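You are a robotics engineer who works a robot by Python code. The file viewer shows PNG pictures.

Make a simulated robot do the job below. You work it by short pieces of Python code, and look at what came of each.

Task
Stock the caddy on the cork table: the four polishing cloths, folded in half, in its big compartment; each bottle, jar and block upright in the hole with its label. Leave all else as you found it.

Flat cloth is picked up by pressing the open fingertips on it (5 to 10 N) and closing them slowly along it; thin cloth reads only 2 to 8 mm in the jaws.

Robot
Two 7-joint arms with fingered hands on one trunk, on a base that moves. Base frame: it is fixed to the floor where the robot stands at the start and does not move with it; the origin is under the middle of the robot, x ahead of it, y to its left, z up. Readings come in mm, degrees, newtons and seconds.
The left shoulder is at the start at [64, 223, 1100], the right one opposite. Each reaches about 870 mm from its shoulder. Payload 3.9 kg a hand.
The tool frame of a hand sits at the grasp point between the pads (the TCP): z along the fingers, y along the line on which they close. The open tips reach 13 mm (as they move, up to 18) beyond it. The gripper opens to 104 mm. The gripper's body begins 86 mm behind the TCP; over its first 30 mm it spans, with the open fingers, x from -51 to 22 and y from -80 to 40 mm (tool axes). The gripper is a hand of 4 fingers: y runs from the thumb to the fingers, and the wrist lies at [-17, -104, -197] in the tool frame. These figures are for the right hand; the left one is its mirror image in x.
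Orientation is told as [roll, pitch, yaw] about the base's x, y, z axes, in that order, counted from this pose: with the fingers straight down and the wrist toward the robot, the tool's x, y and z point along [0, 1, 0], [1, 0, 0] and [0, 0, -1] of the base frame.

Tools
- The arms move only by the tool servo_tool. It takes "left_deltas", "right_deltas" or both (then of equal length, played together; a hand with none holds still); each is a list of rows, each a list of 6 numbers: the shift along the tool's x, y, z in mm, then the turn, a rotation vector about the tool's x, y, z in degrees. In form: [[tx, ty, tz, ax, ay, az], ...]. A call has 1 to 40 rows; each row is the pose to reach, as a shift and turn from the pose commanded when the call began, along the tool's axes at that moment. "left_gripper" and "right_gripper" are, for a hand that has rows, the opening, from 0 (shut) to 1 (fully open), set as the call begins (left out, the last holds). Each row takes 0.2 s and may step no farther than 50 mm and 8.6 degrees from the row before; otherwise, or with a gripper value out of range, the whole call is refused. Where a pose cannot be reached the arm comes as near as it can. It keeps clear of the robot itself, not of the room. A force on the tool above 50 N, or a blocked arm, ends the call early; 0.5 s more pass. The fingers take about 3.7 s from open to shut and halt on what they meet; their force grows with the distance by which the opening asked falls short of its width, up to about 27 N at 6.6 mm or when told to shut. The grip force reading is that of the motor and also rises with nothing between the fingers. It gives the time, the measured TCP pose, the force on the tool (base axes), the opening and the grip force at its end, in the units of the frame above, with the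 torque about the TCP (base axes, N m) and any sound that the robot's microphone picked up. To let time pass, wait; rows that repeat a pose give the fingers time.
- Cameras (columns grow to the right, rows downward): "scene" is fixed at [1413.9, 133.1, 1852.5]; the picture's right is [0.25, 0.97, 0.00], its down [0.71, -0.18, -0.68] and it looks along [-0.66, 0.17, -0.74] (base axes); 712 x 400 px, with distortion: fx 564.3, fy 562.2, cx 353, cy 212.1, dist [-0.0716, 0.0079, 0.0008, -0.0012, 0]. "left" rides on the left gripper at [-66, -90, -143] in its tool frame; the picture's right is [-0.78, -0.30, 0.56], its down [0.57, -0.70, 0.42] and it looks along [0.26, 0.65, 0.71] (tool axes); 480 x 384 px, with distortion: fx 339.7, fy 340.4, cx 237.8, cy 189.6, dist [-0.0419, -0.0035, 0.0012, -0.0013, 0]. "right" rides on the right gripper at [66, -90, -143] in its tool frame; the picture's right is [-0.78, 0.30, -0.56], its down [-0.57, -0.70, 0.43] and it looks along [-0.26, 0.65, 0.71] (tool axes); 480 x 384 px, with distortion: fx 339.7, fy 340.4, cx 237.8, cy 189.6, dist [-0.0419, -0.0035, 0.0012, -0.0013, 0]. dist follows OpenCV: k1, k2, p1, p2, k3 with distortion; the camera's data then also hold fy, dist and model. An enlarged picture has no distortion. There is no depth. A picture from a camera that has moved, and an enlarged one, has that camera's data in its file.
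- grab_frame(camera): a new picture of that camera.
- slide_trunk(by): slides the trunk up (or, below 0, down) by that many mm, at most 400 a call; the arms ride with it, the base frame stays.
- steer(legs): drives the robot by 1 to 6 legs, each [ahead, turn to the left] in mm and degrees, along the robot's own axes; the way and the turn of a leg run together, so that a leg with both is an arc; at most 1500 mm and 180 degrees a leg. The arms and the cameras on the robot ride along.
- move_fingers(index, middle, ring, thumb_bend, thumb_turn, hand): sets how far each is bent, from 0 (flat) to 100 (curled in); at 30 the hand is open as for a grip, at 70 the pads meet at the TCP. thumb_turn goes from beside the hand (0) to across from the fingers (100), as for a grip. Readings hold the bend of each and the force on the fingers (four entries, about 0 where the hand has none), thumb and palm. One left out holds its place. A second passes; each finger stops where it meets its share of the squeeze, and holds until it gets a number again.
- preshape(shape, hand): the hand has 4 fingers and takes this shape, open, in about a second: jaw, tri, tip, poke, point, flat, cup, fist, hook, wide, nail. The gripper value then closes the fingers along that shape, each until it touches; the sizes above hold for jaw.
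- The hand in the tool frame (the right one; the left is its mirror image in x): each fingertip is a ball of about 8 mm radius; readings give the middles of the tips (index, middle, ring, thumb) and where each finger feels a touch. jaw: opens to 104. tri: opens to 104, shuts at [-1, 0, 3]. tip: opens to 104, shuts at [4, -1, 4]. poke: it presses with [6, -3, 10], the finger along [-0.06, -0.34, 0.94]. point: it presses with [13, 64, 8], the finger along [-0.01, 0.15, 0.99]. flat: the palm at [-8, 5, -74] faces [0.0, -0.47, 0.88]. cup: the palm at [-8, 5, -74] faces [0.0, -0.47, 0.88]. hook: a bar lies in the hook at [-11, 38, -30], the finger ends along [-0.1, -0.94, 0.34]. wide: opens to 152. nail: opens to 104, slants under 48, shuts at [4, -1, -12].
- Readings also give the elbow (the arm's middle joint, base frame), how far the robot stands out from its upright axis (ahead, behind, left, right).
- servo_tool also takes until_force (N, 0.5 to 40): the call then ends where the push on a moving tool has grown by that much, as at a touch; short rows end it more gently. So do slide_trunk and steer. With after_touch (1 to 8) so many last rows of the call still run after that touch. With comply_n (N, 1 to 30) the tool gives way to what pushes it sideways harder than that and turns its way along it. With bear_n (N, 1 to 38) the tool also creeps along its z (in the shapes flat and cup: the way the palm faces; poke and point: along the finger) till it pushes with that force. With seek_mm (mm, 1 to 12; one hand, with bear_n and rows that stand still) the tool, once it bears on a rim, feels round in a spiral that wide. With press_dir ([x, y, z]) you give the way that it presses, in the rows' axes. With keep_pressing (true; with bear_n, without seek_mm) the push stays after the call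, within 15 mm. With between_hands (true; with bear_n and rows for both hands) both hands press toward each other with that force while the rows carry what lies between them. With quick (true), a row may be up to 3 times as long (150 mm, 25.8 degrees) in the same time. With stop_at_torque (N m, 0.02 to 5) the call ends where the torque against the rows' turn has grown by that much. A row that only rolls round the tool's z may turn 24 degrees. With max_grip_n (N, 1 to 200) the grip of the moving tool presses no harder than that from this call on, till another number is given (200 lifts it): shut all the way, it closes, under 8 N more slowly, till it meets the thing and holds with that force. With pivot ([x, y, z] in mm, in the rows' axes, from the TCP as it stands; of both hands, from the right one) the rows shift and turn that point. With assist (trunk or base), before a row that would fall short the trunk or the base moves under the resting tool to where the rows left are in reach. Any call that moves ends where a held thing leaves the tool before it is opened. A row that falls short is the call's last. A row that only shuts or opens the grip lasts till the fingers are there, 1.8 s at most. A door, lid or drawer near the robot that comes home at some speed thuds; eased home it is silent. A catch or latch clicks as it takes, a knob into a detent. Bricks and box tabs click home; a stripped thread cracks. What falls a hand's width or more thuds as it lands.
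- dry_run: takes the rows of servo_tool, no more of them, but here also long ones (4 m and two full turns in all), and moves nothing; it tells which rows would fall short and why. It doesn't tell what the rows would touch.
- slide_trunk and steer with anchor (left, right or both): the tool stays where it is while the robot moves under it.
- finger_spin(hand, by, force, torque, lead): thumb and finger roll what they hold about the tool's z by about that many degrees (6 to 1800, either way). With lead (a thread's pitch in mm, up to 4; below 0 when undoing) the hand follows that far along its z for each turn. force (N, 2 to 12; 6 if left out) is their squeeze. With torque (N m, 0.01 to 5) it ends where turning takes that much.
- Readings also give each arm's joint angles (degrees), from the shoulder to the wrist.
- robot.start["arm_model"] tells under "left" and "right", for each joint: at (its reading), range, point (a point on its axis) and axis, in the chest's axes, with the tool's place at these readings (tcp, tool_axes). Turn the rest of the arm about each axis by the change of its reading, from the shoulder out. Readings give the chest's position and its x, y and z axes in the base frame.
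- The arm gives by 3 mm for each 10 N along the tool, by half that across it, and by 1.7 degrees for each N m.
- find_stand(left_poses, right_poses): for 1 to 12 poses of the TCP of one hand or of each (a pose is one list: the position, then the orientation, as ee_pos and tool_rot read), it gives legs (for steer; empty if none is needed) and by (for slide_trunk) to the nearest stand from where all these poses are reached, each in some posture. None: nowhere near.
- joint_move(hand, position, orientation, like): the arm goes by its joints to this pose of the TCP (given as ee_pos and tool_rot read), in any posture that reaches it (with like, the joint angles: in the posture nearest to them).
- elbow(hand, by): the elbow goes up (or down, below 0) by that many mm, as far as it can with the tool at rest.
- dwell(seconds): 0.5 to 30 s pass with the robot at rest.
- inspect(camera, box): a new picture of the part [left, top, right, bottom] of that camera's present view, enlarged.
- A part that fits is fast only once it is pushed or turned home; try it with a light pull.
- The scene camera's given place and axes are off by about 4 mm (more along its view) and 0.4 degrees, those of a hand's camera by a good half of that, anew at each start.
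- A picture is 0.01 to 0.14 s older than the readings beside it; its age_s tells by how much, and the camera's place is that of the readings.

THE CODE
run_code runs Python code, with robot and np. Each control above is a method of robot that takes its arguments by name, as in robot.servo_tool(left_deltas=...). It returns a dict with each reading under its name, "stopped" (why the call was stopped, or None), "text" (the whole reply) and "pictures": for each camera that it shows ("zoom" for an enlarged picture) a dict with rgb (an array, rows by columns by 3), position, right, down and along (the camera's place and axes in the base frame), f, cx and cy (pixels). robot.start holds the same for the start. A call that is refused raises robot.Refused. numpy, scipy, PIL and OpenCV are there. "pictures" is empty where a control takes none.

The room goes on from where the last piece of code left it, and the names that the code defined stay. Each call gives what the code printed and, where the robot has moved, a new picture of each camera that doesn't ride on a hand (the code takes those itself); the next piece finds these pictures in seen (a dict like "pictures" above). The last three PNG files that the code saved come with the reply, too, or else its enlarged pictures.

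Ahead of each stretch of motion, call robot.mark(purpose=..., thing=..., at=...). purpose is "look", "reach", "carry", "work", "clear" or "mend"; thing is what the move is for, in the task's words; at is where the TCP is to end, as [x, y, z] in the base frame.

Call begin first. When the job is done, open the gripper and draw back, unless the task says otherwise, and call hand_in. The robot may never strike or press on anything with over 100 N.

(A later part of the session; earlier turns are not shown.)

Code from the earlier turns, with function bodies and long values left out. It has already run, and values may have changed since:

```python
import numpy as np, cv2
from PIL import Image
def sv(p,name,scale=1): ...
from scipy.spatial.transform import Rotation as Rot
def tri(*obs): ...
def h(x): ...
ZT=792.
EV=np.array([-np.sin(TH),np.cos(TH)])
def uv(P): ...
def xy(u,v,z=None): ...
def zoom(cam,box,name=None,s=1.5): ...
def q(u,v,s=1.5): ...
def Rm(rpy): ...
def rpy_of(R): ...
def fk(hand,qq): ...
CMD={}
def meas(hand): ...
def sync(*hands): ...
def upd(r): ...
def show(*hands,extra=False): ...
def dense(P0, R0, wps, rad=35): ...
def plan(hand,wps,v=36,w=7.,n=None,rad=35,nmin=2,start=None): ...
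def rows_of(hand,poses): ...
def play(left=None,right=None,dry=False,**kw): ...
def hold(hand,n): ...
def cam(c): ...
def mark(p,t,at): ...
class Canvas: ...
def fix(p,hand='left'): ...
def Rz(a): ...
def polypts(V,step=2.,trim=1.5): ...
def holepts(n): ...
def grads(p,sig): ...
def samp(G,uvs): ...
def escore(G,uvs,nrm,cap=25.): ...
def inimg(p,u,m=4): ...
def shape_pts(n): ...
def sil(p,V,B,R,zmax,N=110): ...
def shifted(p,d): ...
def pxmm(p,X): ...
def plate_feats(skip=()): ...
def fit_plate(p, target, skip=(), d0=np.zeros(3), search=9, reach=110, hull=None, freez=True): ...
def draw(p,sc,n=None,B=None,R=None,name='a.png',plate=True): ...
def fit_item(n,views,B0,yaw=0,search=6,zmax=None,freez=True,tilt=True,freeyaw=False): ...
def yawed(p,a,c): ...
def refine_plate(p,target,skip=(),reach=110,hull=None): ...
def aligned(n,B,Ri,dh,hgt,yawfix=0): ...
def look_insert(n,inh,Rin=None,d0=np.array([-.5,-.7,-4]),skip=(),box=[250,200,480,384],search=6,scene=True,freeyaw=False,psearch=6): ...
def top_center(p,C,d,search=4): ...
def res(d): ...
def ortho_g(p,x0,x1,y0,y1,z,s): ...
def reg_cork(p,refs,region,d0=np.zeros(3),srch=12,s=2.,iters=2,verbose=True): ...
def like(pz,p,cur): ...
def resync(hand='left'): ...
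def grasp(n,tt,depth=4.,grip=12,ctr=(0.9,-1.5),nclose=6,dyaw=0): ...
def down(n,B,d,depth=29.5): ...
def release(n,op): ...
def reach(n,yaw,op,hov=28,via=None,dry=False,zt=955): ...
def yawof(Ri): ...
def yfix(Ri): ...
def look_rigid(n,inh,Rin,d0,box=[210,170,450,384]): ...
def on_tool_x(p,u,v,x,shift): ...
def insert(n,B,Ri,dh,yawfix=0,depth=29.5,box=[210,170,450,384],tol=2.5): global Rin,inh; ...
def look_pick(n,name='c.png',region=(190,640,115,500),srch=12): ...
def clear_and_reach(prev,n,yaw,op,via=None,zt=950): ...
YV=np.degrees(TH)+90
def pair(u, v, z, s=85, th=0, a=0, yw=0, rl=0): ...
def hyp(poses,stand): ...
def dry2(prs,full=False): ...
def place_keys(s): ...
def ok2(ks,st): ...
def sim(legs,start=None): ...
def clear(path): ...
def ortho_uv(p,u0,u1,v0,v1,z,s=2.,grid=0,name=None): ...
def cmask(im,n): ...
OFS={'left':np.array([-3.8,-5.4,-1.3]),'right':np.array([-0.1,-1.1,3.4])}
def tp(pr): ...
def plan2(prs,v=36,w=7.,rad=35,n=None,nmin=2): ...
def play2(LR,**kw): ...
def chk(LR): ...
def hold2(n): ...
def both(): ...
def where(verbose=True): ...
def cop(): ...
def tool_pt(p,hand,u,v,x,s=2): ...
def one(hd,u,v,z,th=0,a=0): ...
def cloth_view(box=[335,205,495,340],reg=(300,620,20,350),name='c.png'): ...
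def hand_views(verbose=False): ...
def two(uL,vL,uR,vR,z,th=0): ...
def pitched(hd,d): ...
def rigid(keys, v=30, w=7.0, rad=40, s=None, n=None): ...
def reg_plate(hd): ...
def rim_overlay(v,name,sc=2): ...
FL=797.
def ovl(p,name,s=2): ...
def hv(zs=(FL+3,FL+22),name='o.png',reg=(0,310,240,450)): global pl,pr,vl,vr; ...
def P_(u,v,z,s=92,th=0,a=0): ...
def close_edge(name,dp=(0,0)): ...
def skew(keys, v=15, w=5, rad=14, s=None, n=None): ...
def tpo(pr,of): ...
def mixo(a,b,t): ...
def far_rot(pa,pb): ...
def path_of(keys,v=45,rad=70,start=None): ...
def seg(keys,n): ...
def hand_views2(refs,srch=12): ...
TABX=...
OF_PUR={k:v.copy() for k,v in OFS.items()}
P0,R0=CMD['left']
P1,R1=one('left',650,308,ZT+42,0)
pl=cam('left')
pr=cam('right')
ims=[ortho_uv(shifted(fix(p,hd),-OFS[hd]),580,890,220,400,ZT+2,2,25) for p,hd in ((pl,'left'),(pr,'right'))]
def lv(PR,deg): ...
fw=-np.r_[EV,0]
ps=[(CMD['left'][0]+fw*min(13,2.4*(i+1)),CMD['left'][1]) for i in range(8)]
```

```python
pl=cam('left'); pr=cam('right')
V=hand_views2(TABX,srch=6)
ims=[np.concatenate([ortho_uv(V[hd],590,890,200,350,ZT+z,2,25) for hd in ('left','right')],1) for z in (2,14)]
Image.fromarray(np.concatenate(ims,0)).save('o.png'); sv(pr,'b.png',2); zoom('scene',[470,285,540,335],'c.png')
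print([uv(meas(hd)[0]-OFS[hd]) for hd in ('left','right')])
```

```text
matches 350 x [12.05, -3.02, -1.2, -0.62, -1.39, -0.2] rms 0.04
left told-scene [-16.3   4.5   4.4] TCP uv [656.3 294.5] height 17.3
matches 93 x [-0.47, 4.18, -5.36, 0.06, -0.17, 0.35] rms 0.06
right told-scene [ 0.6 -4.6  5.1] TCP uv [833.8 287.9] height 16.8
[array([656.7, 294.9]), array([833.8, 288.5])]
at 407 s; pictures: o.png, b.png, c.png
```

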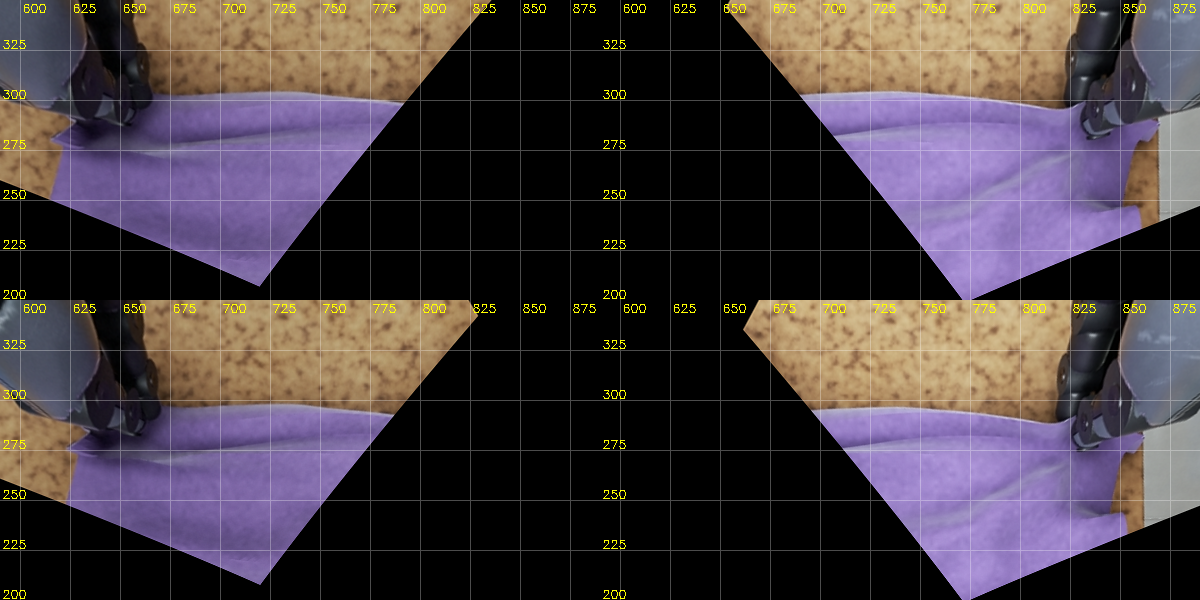

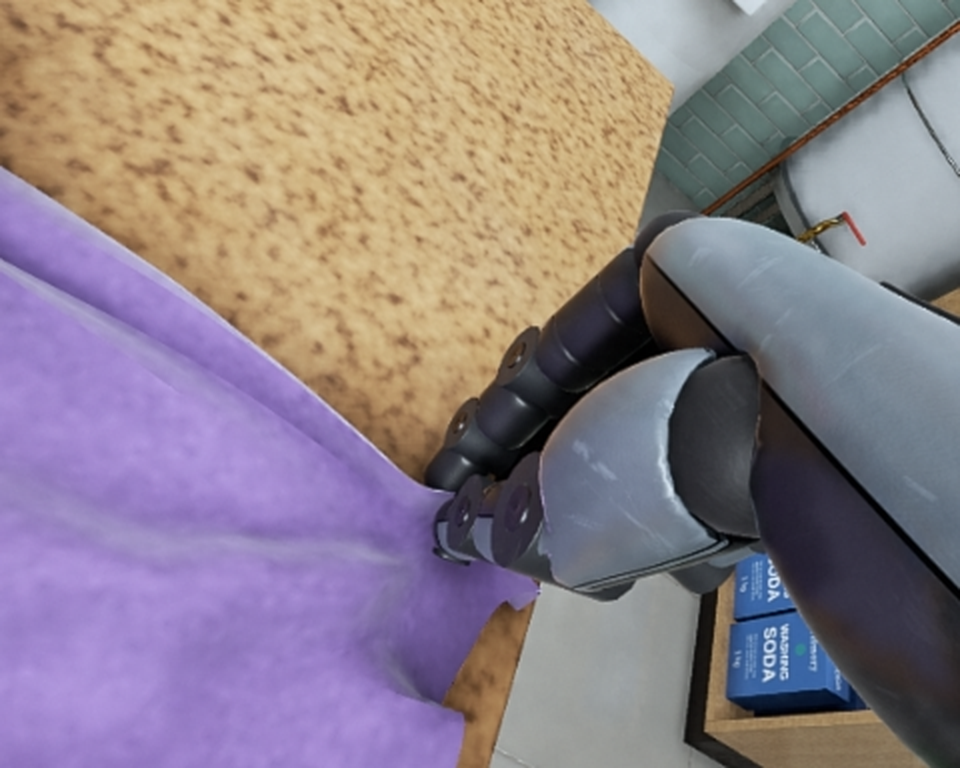

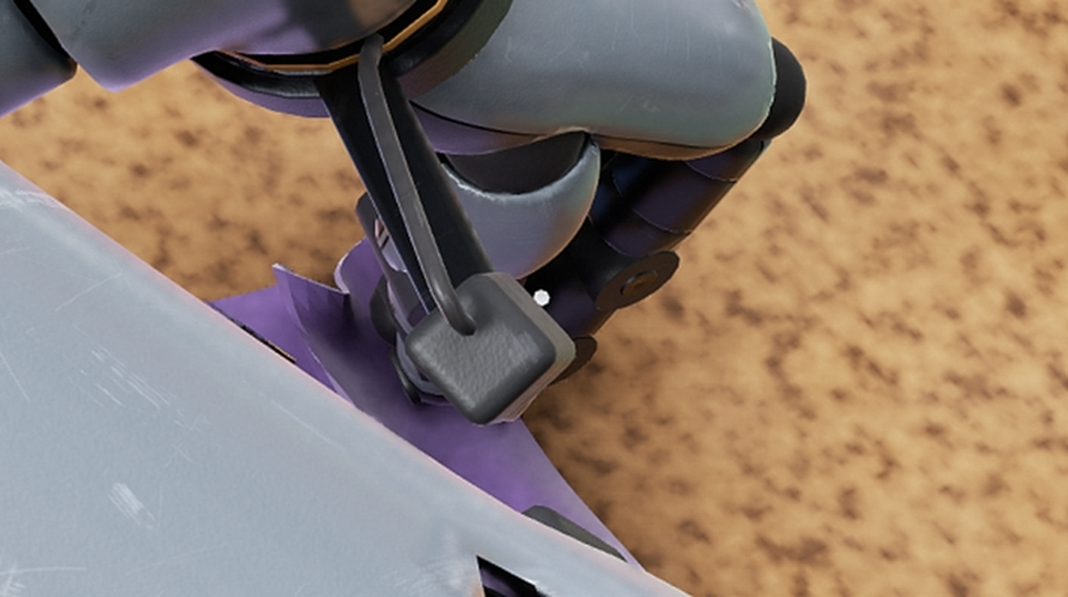

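```python
sync('left')
mark('mend','purple polishing cloth',one('left',655,276,ZT+16)[0])
P0,R0=CMD['left']
up=[(P0+[0,0,6],R0),(P0+[0,0,15],R0)]
ps=up+plan('left',[lv(one('left',656,290,ZT+44,-1),1.2),lv(one('left',655,276,ZT+40,0),1.2),lv(one('left',655,276,ZT+22,0),1.2)],n=8,rad=6,start=up[-1])
r=play(left=ps,left_gripper=0.28); r=play(left=hold('left',3),bear_n=5); show('left'); cop()
sv(cam('left'),'a.png',2); zoom('scene',[470,285,540,335],'c.png')
```

```text
t 411.0 stopped: None
  left [839.6, 587.7, 812.5] [0.9, -0.2, 103.6] F [-0.4, 0.0, 1.7] gap 28.3 grip 0.0 | cmd [839.6 587.7 812.5] [  0.9  -0.2 103.6]
    tips [[-9.0, 21.9, 3.8], [11.4, 22.1, 3.8], [29.9, -7.0, -53.7], [0.2, -23.7, 2.7]] ff [0.0, 0.0, 0.0, 0.1, 0.0, 0.0] 
    q [60.0, -4.7, -101.3, 61.3, 24.7, -67.5, 108.0] elbow [567.1, 337.2, 1151.9]
left F tool [ 0.4  0.1 -1.7] T [ 16.6 -26.8  10.2] centre of pressure x,y -19.5 -10.7
right F tool [ 0.3 -0.4 -0.8] T [-31.5   3.    9.8] centre of pressure x,y -1.7 46.8
at 411 s; pictures: scene, a.png, c.png
```

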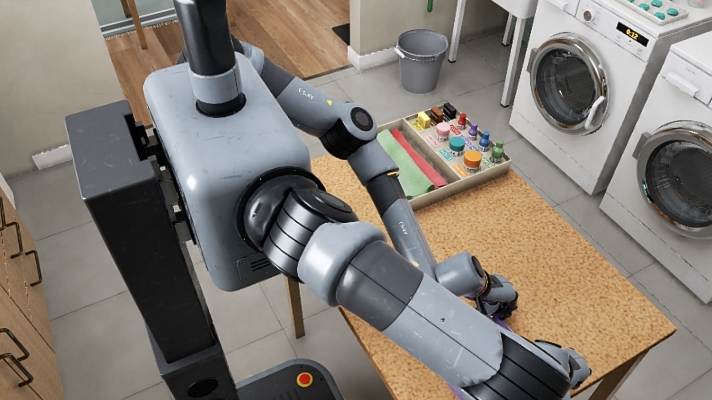

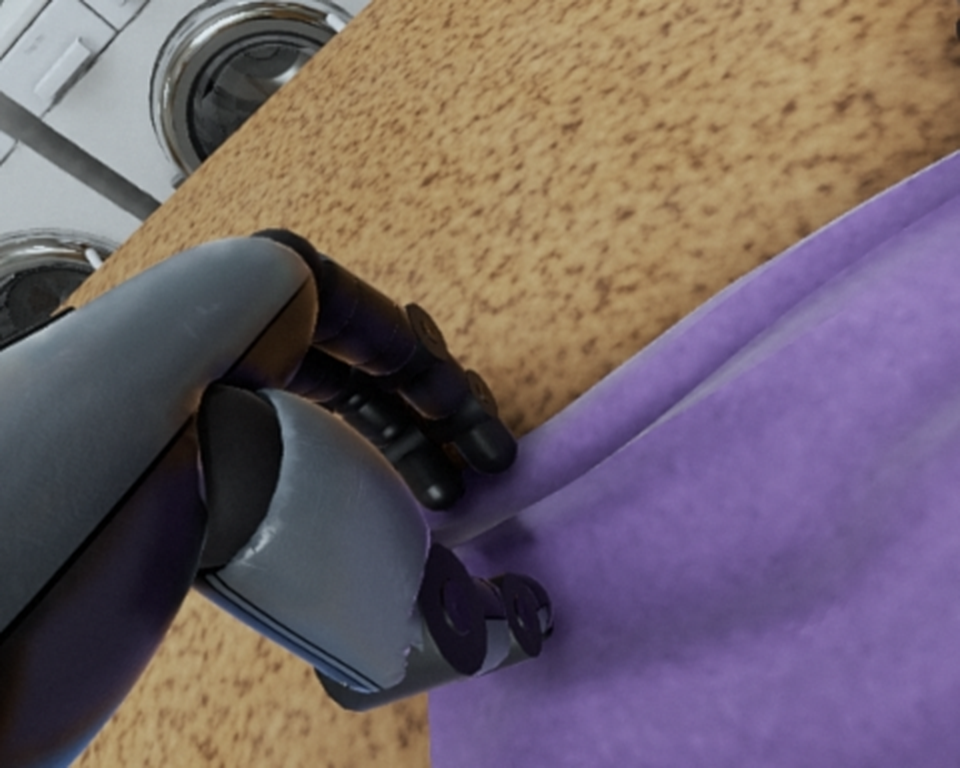

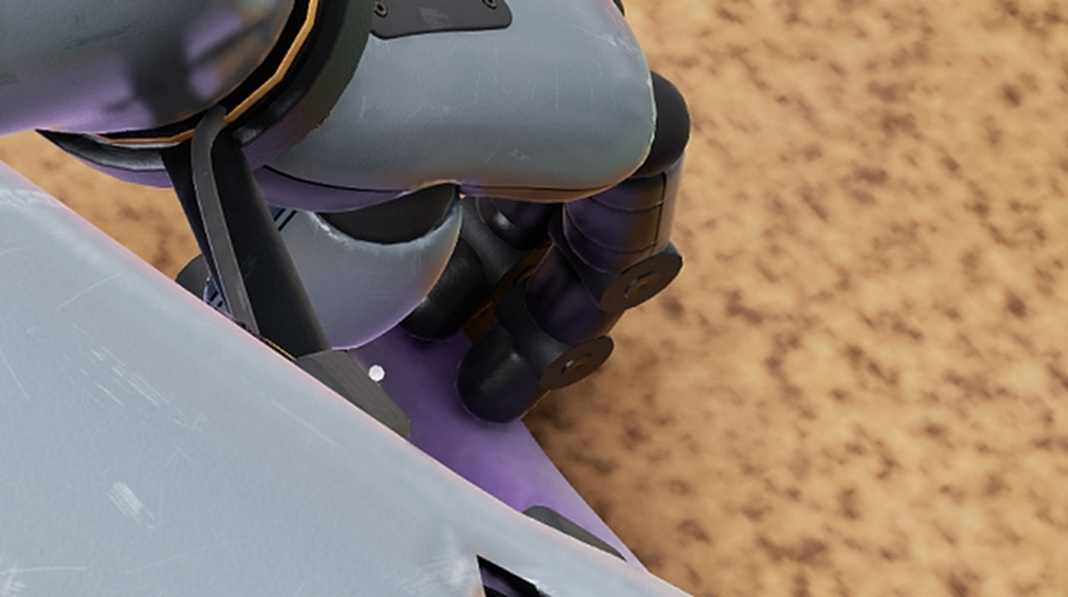

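```python
mark('work','purple polishing cloth',CMD['left'][0])
r=play(left=hold('left',8),left_gripper=0.0,bear_n=5); show('left')
sync('left')
r=play(left=[(CMD['left'][0]+[0,0,k],CMD['left'][1]) for k in (1.5,3,3.5,3.5)],left_gripper=0.0); show('left')
sv(cam('left'),'a.png',2); zoom('left',[195,200,335,312],'b.png',2)
```

```text
t 414.3 stopped: None
  left [839.2, 588.3, 814.1] [0.8, -0.3, 103.7] F [-0.3, 2.7, 4.9] gap 0.0 grip 27.1 | cmd [839.2 588.3 814.1] [  0.8  -0.3 103.7]
    tips [[-7.1, 3.6, 4.9], [10.6, 3.6, 4.4], [30.3, -4.3, -64.5], [0.8, -10.5, 3.9]] ff [0.1, 0.1, 0.0, 0.0, 0.0, 0.0] 
    q [60.1, -4.5, -101.2, 61.5, 24.5, -67.7, 108.1] elbow [566.0, 337.1, 1151.9]
t 415.2 stopped: None
  left [839.6, 587.3, 815.9] [0.9, -0.2, 103.6] F [0.7, 1.5, 1.4] gap 0.0 grip 26.8 | cmd [839.2 588.3 817.6] [  0.8  -0.3 103.7]
    tips [[-7.2, 4.1, 3.9], [10.6, 3.6, 4.4], [30.3, -4.3, -64.5], [2.1, -9.5, 4.5]] ff [0.0, 0.0, 0.0, 0.0, 0.0, 0.1] 
    q [60.2, -4.2, -100.9, 62.3, 24.5, -68.1, 108.0] elbow [564.8, 337.8, 1153.1]
at 415 s; pictures: scene, a.png, b.png
```

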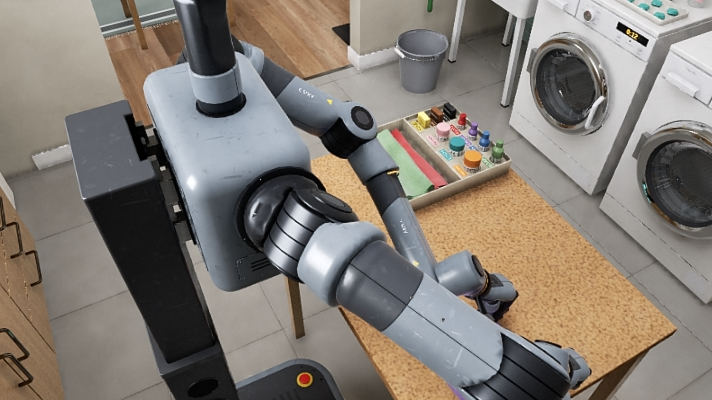

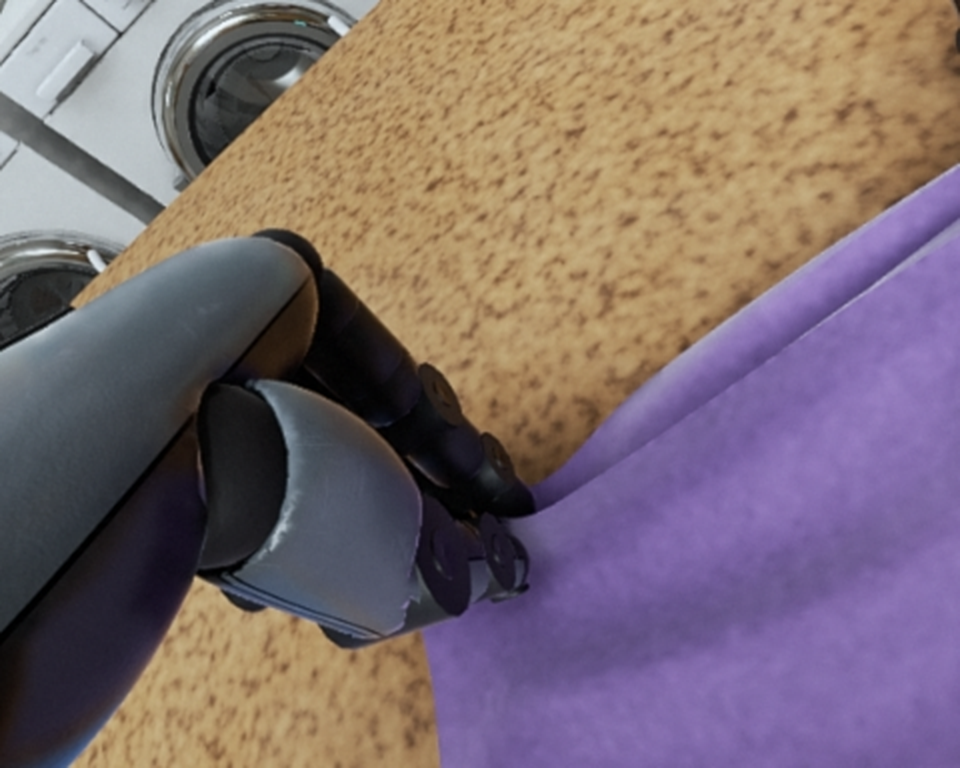

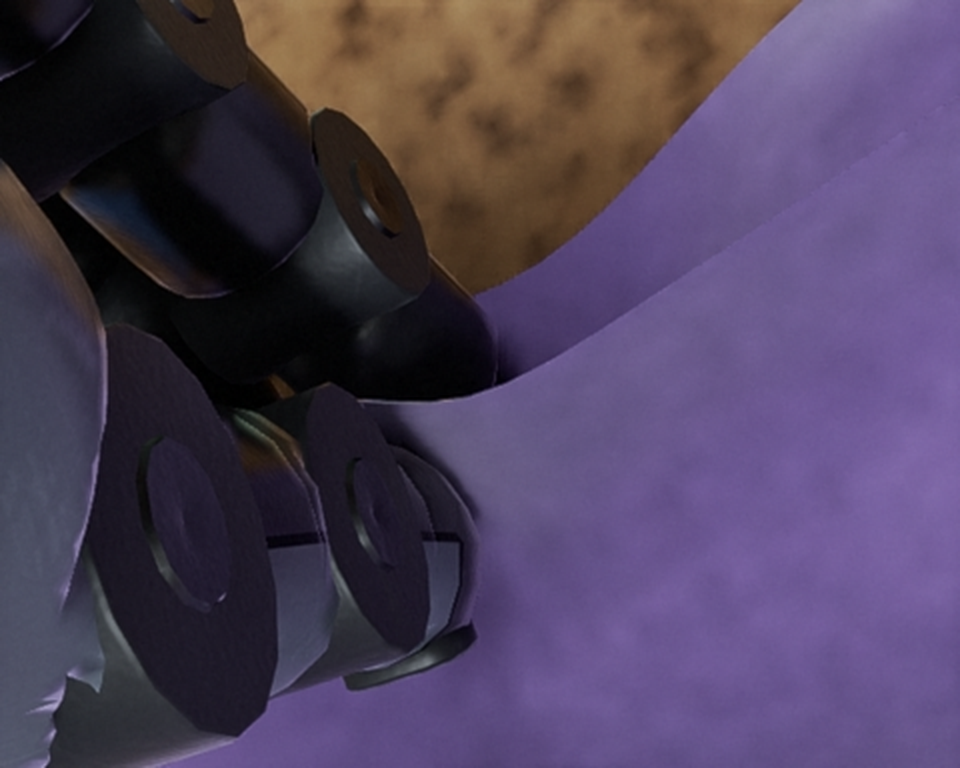

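```python
sync()
mark('carry','purple polishing cloth',tp(pair(153,360,FL+70,90))[0][0])
LR=plan2([[lv(one('left',654,277,ZT+72,0),0.5),one('right',833,287,ZT+80,0)]],v=10); assert chk(LR)
play2(LR); both()
sv(cam('left'),'a.png',2); sv(cam('right'),'b.png',2); zoom('scene',[460,270,600,400],'c.png')
```

```text
t 417.6 stopped: None
  left [837.9, 589.1, 867.2] [0.3, 0.2, 103.3] F [2.0, 0.9, 0.0] gap 0.0 grip 27.0 | cmd [837.7 588.1 867.1] [  0.5   0.  103.3]
    tips [[-7.2, 4.1, 3.9], [10.6, 3.6, 4.4], [30.3, -4.3, -64.5], [1.8, -8.7, 4.0]] ff [0.1, 0.0, 0.0, 0.1, 0.0, 0.0] 
    q [63.8, 1.3, -96.2, 73.5, 26.3, -73.9, 106.3] elbow [539.9, 353.2, 1173.0]
  right [1026.8, 630.1, 876.6] [-0.3, 0.1, 103.3] F [-2.2, -0.7, -0.8] gap 0.0 grip 26.9 | cmd [1027.   629.9  876.8] [  0.    0.  103.3]
    tips [[6.6, 7.7, 5.1], [-11.4, 5.9, 5.6], [-29.7, -5.0, -64.2], [-0.6, -3.7, 3.0]] ff [0.0, 0.0, 0.1, 0.0, 0.1, 0.0] 
    q [61.5, 88.5, -116.4, 104.0, -12.9, -17.6, 119.3] elbow [1203.0, 349.9, 1334.1]
at 418 s; pictures: scene, a.png, b.png, c.png
```

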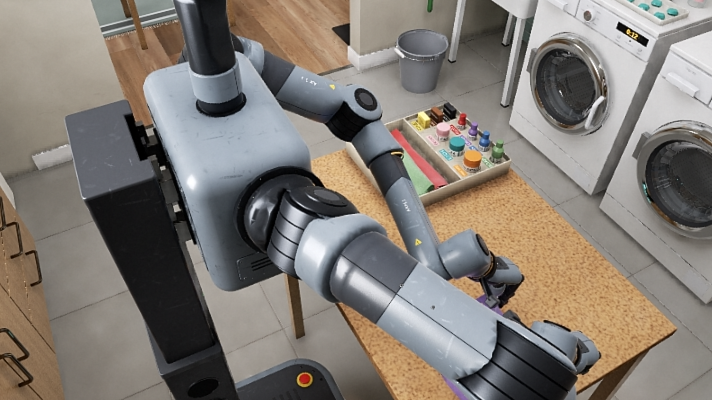

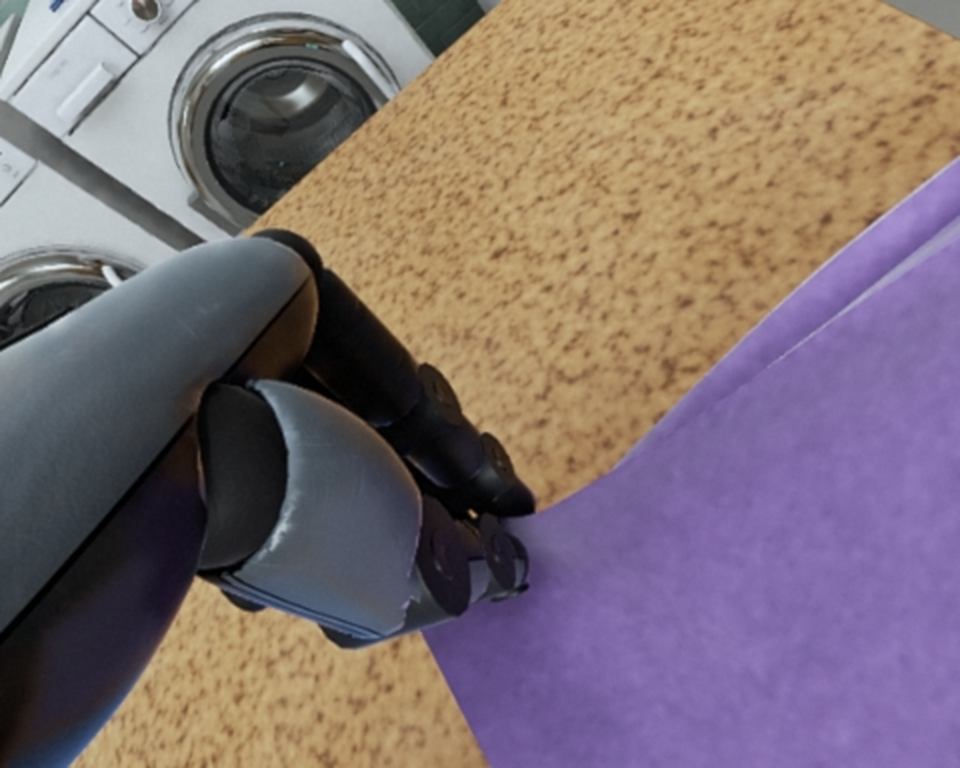

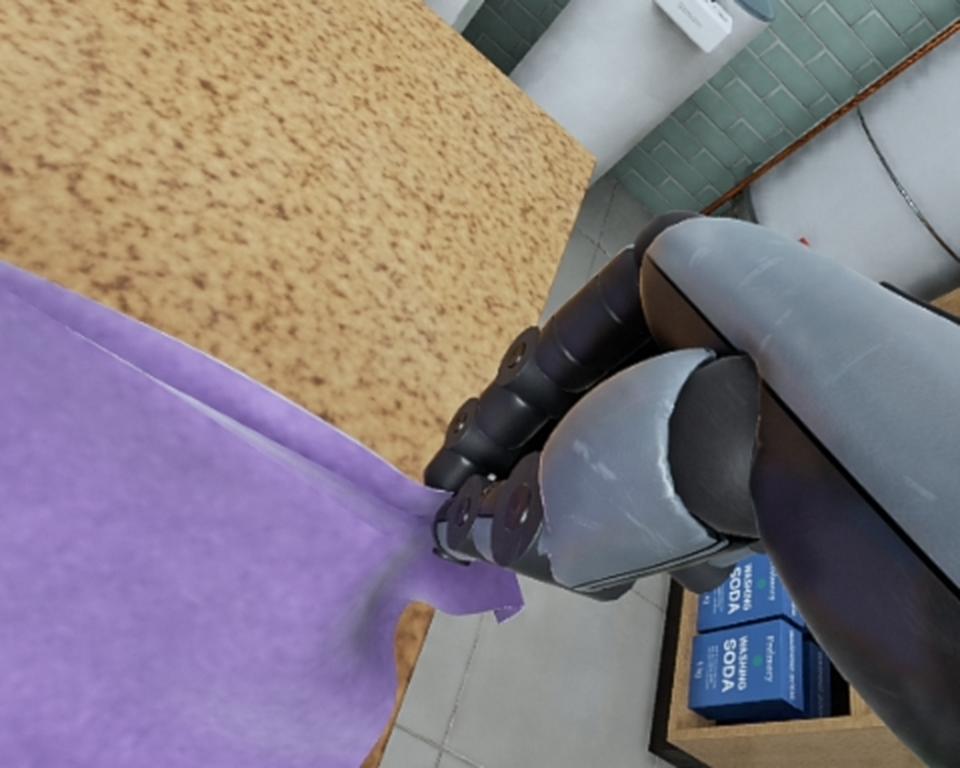

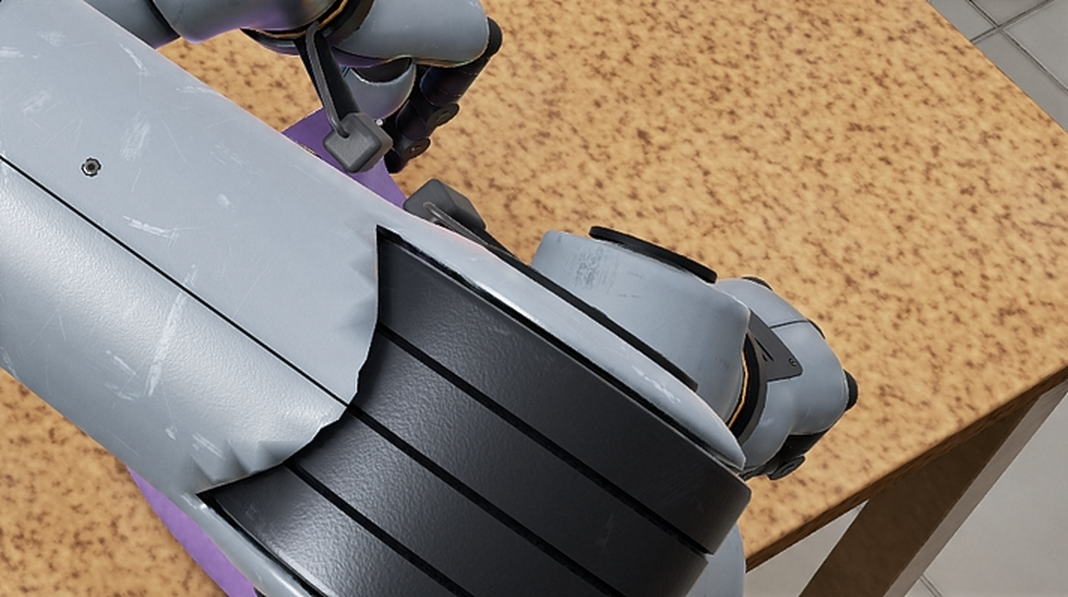

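```python
def sk1(u_,v_,z_,th,dz,dv,s,of):
    du=np.sqrt((2*s)**2-dz**2-dv**2)/2; R=Rz(YV)@Rm([0,-th,0])
    return [(xy(u_-du,v_-dv/2,z_-dz/2)+of['left'],R),(xy(u_+du,v_+dv/2,z_+dz/2)+of['right'],R)]
OF_END={'left':np.array([-9.,-3.,4.]),'right':np.array([2.5,2.,5.5])}
prs=[sk1(738,275,ZT+170,0,20,4,88.3,OF_PUR),sk1(690,305,ZT+290,0,24,0,88,mixo(OF_PUR,OF_END,.1)),sk1(447,360,ZT+305,0,24,0,87.5,mixo(OF_PUR,OF_END,.55)),sk1(153,400,ZT+298,0,24,0,87.5,OF_END)]
LR=plan2(prs,v=30,rad=70); print(len(LR[0])); print(play2(LR,dry=True)[:600]); assert chk(LR)
play2(LR); OFS.update({k:v.copy() for k,v in OF_END.items()}); both()
vL,dL=reg_plate('left'); vR,dR=reg_plate('right'); rim_overlay(vL,'a.png'); rim_overlay(vR,'b.png'); zs=zoom('scene',[330,60,510,220],'c.png')
```

```text
29
every row is in reach
left fingertips at the last pose, as now bent (base frame): [[250.0, 574.0, 1078.0], [233.0, 569.0, 1078.0], [216.0, 558.0, 1147.0], [245.0, 560.0, 1078.0]]
right fingertips at the last pose, as now bent (base frame): [[416.0, 617.0, 1101.0], [434.0, 619.0, 1101.0], [455.0, 613.0, 1170.0], [427.0, 607.0, 1103.0]]
t 423.9 stopped: None
  left [244.0, 568.6, 1081.4] [-0.1, 0.5, 103.0] F [0.4, 0.5, 0.0] gap 0.0 grip 27.1 | cmd [ 245.1  565.7 1082. ] [  0.    0.  103.3]
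    tips [[-7.2, 4.1, 3.9], [10.6, 3.6, 4.4], [30.3, -4.3, -64.5], [1.8, -8.7, 4.0]] ff [0.0, 0.0, 0.0, 0.0, 0.0, 0.0] 
    q [49.4, 93.6, -61.9, 109.8, 67.7, -43.4, 43.3] elbow [238.0, 120.0, 1350.0]
  right [424.8, 610.7, 1105.9] [-0.2, 0.0, 103.2] F [-0.3, -0.5, -0.4] gap 0.0 grip 26.8 | cmd [ 425.3  610.6 1107.5] [  0.    0.  103.3]
    tips [[6.6, 7.7, 5.1], [-11.4, 5.9, 5.6], [-29.7, -5.0, -64.2], [-0.6, -3.7, 3.0]] ff [0.0, 0.0, 0.0, 0.0, 0.0, 0.0] 
    q [103.2, 7.8, -95.1, 71.4, 68.2, -67.7, 92.8] elbow [803.9, 445.0, 1370.8]
left shift [16.1  4.2 -3.1] [-1.1 -0.9 -2.9 -0.6] 0.17
right shift [-1.8 -4.8 -3.5] [-0.2 -1.1  0.1 -0.5] 0.17
at 425 s; pictures: scene, a.png, b.png, c.png
```

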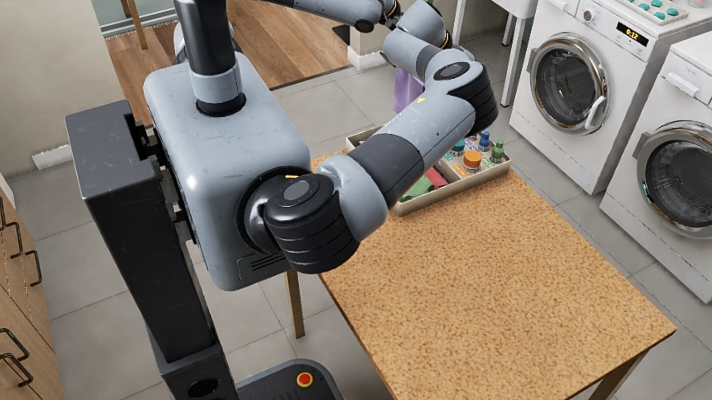

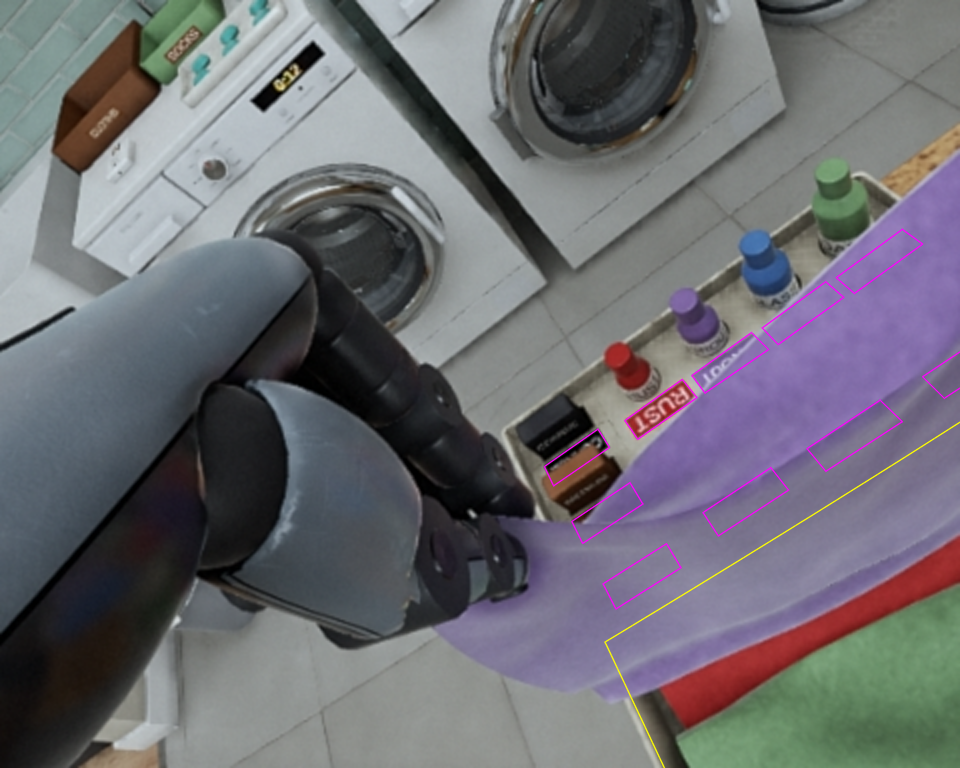

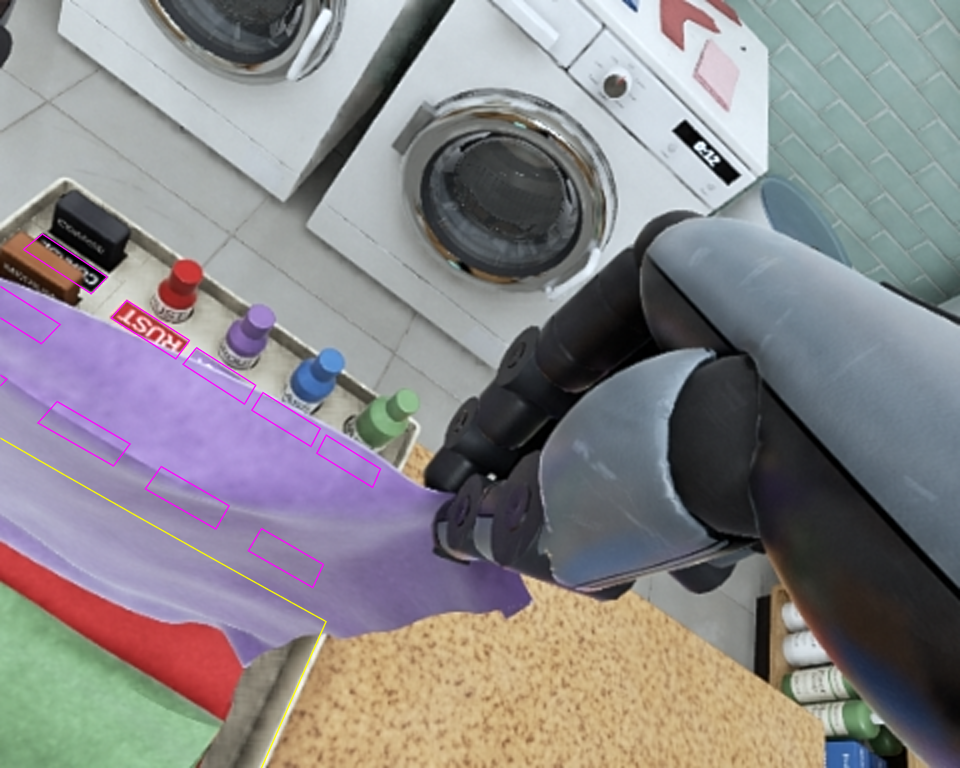

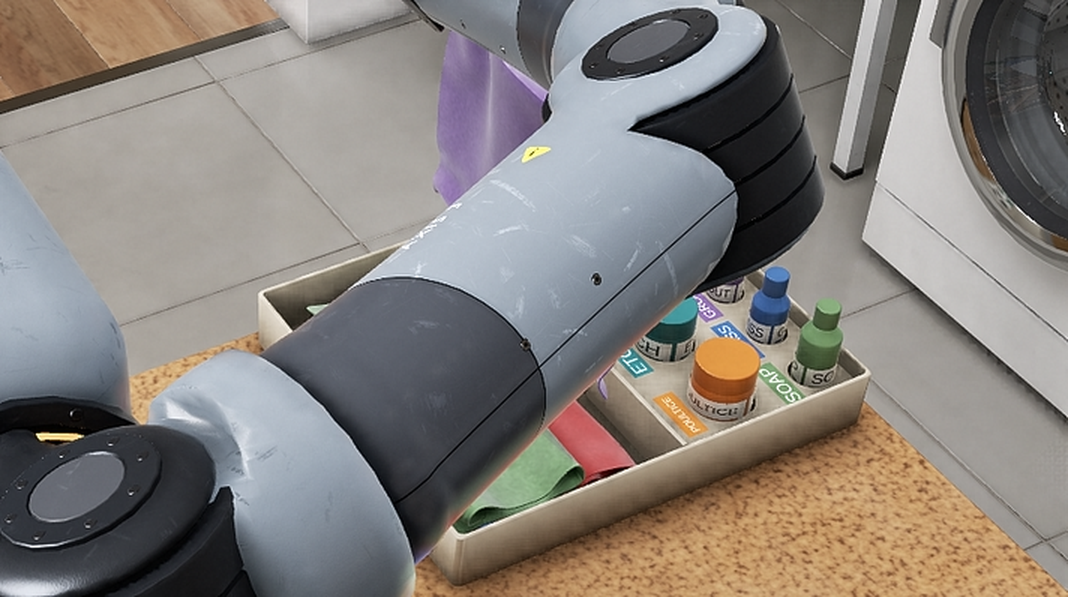

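```python
zl=zoom('left',[270,240,450,384],'a.png',2); zr=zoom('right',[20,240,200,384],'b.png',2); zs2=zoom('scene',[385,85,455,175],'c.png')
X,e=tri((vL,h(608),h(702)),(zs,*q(445,203))); print('left lower corner',uv(X),X[2],e)
X,e=tri((vR,h(246),h(667)),(zs,*q(606,399))); print('right lower corner',uv(X),X[2],e)
for hd,d in (('left',dL),('right',dR)): print(hd,'TCP by plate',uv(meas(hd)[0]+d),meas(hd)[0][2]+d[2])
```

```text
left lower corner [ 12.4 405.8] 875.0093585512711 [4.9, 4.9]
right lower corner [256.7 393.3] 875.0210457207244 [3.1, 3.1]
left TCP by plate [ 73.1 402.6] 1078.3195871991607
right TCP by plate [239.2 397.4] 1102.4381698995023
at 425 s; pictures: a.png, b.png, c.png
```

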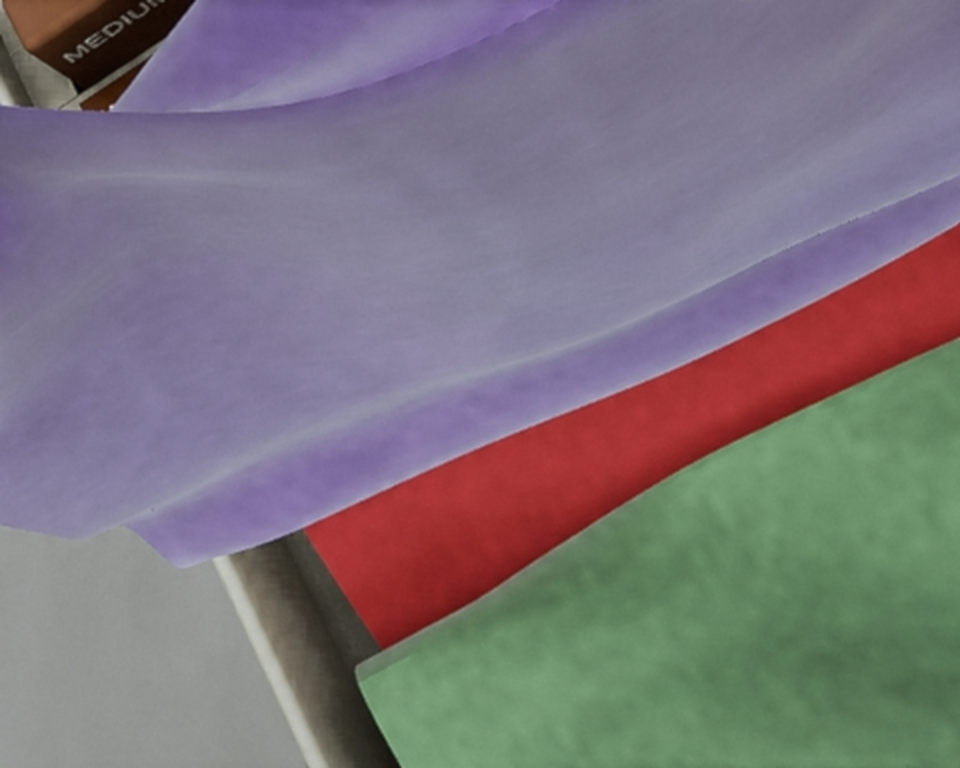

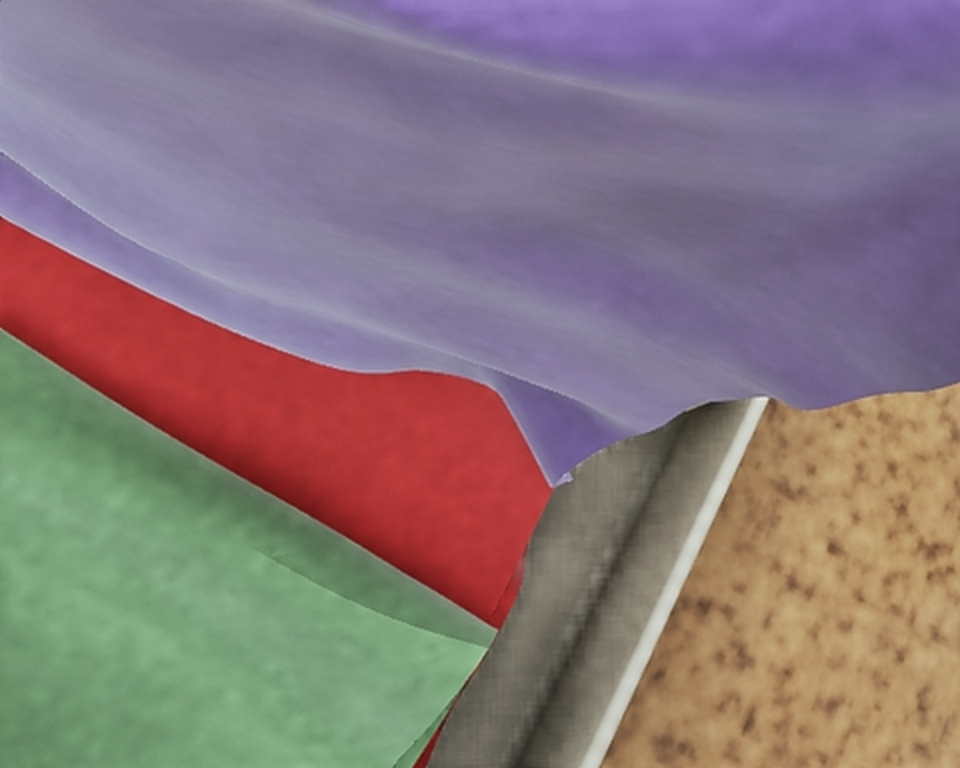

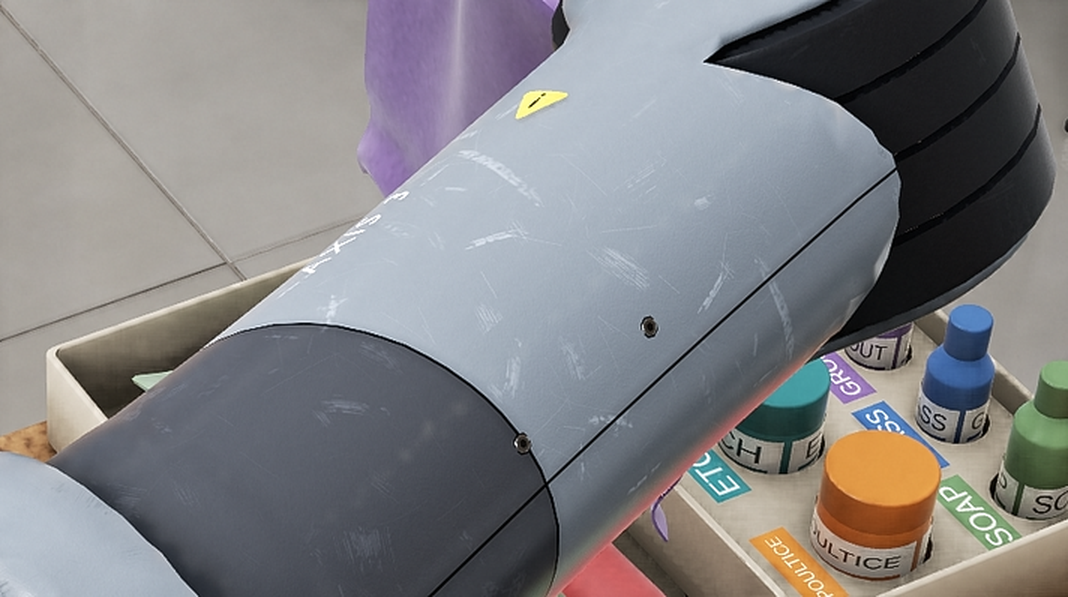

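```python
zs3=zoom('scene',[392,100,416,124],'a.png'); zs4=zoom('scene',[420,158,444,182],'b.png')
print(zs3['rgb'].shape)
for a,b in ((434,186),(436,192),(445,203)):
    X,e=tri((vL,h(608),h(702)),(zs,*q(a,b))); print('left',a,b,uv(X),round(X[2],1),e)
for a,b in ((606,399),(601,386),(606,378)):
    X,e=tri((vR,h(246),h(667)),(zs,*q(a,b))); print('right',a,b,uv(X),round(X[2],1),e)
ims=[ortho_uv(v_,0,310,340,480,885,2,25) for v_ in (vL,vR)]
Image.fromarray(np.concatenate(ims,1)).save('o.png')
```

```text
(398, 712, 3)
left 434 186 [ 18.4 396.3] 898.1 [0.3, 0.3]
left 436 192 [ 15.9 399.1] 889.8 [1.2, 1.2]
left 445 203 [ 12.4 405.8] 875.0 [4.9, 4.9]
right 606 399 [256.7 393.3] 875.0 [3.1, 3.1]
right 601 386 [253.9 390.2] 886.4 [2.6, 2.6]
right 606 378 [253.5 391. ] 892.4 [4.9, 4.9]
at 425 s; pictures: a.png, b.png, o.png
```

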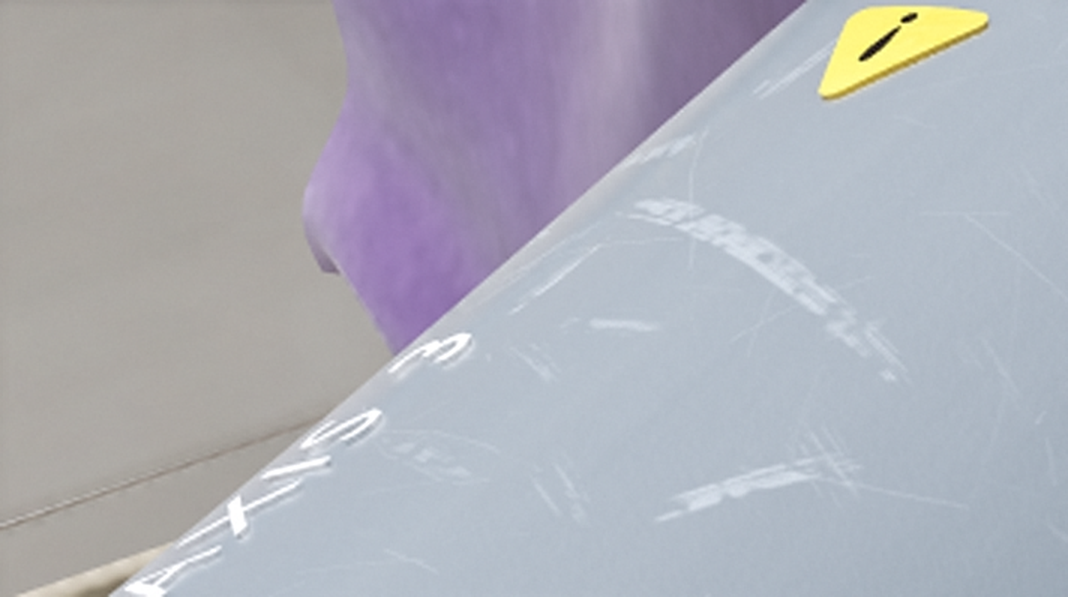

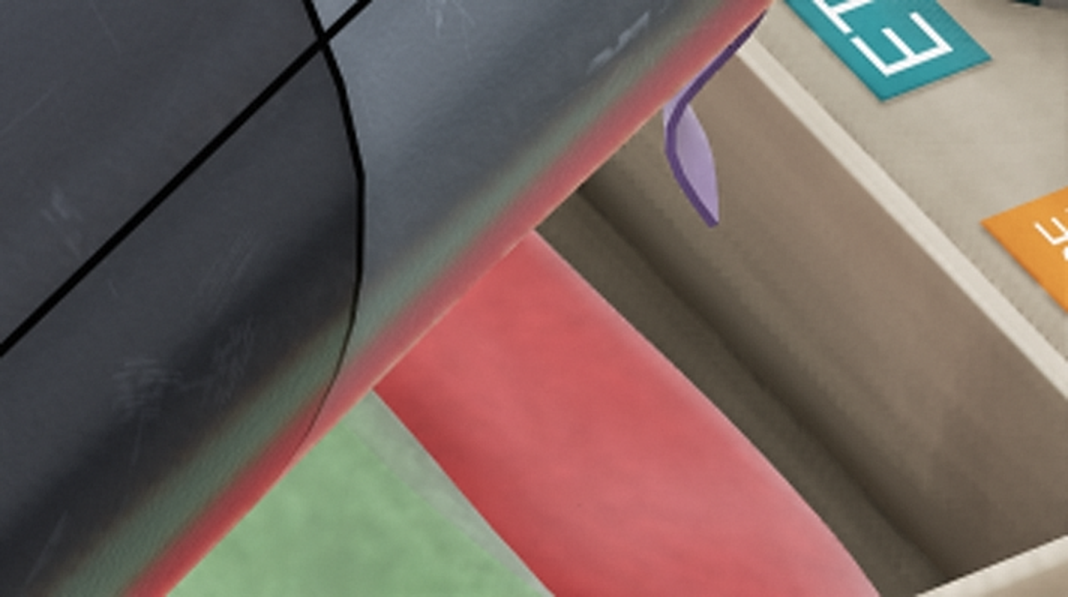

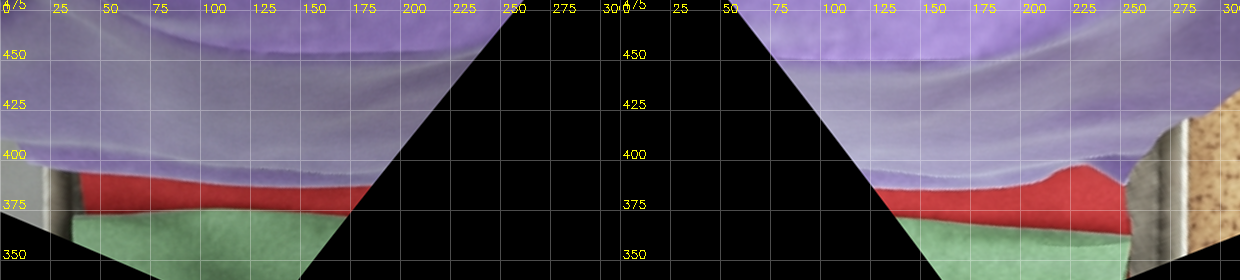

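```python
OFS['left']=np.array([-12.,-4.,4.]); OFS['right']=np.array([2.5,4.,4.5])
print([ (uv(CMD[hd][0]-OFS[hd]),(CMD[hd][0]-OFS[hd])[2]) for hd in ('left','right')])
S_=87.5
LR=skew([(160,412,1075,0,32,2),(160,416,1048,0,33,3)],v=13); assert chk(LR)
play2(LR); both()
vL,dL=reg_plate('left'); vR,dR=reg_plate('right'); rim_overlay(vL,'a.png'); rim_overlay(vR,'b.png'); zs=zoom('scene',[330,60,510,220],'c.png')
```

```text
[(array([ 69.5, 400.3]), np.float64(1078.0)), (array([239.2, 398.1]), np.float64(1103.0))]
t 426.6 stopped: None
  left [245.6, 583.3, 1034.3] [0.0, 0.6, 102.9] F [0.3, 0.5, 0.1] gap 0.0 grip 26.9 | cmd [ 246.3  580.6 1035.5] [  0.    0.  103.3]
    tips [[-7.2, 4.1, 3.9], [11.1, 2.7, 5.2], [30.3, -4.3, -64.5], [1.8, -8.7, 4.0]] ff [0.1, 0.1, 0.0, 0.0, 0.1, 0.1] 
    q [46.8, 87.0, -63.8, 104.7, 61.0, -40.9, 45.7] elbow [237.9, 139.0, 1322.1]
  right [426.6, 631.9, 1067.5] [-0.2, -0.1, 103.2] F [-0.4, -0.2, -0.5] gap 0.0 grip 27.1 | cmd [ 427.4  631.1 1069. ] [  0.    0.  103.3]
    tips [[6.6, 7.7, 5.1], [-11.4, 5.9, 5.6], [-29.7, -5.0, -64.2], [-0.6, -3.7, 3.0]] ff [0.0, 0.0, 0.1, 0.0, 0.0, 0.1] 
    q [99.8, 4.9, -98.6, 65.3, 66.9, -63.2, 91.7] elbow [797.0, 443.9, 1348.0]
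left shift [15.3  5.7 -4.9] [-0.2 -0.5 -0.4 -0.3] 0.18
right shift [-2.5 -3.8 -4.1] [0.2 0.6 0.1 0.4] 0.27
at 431 s; pictures: scene, a.png, b.png, c.png
```

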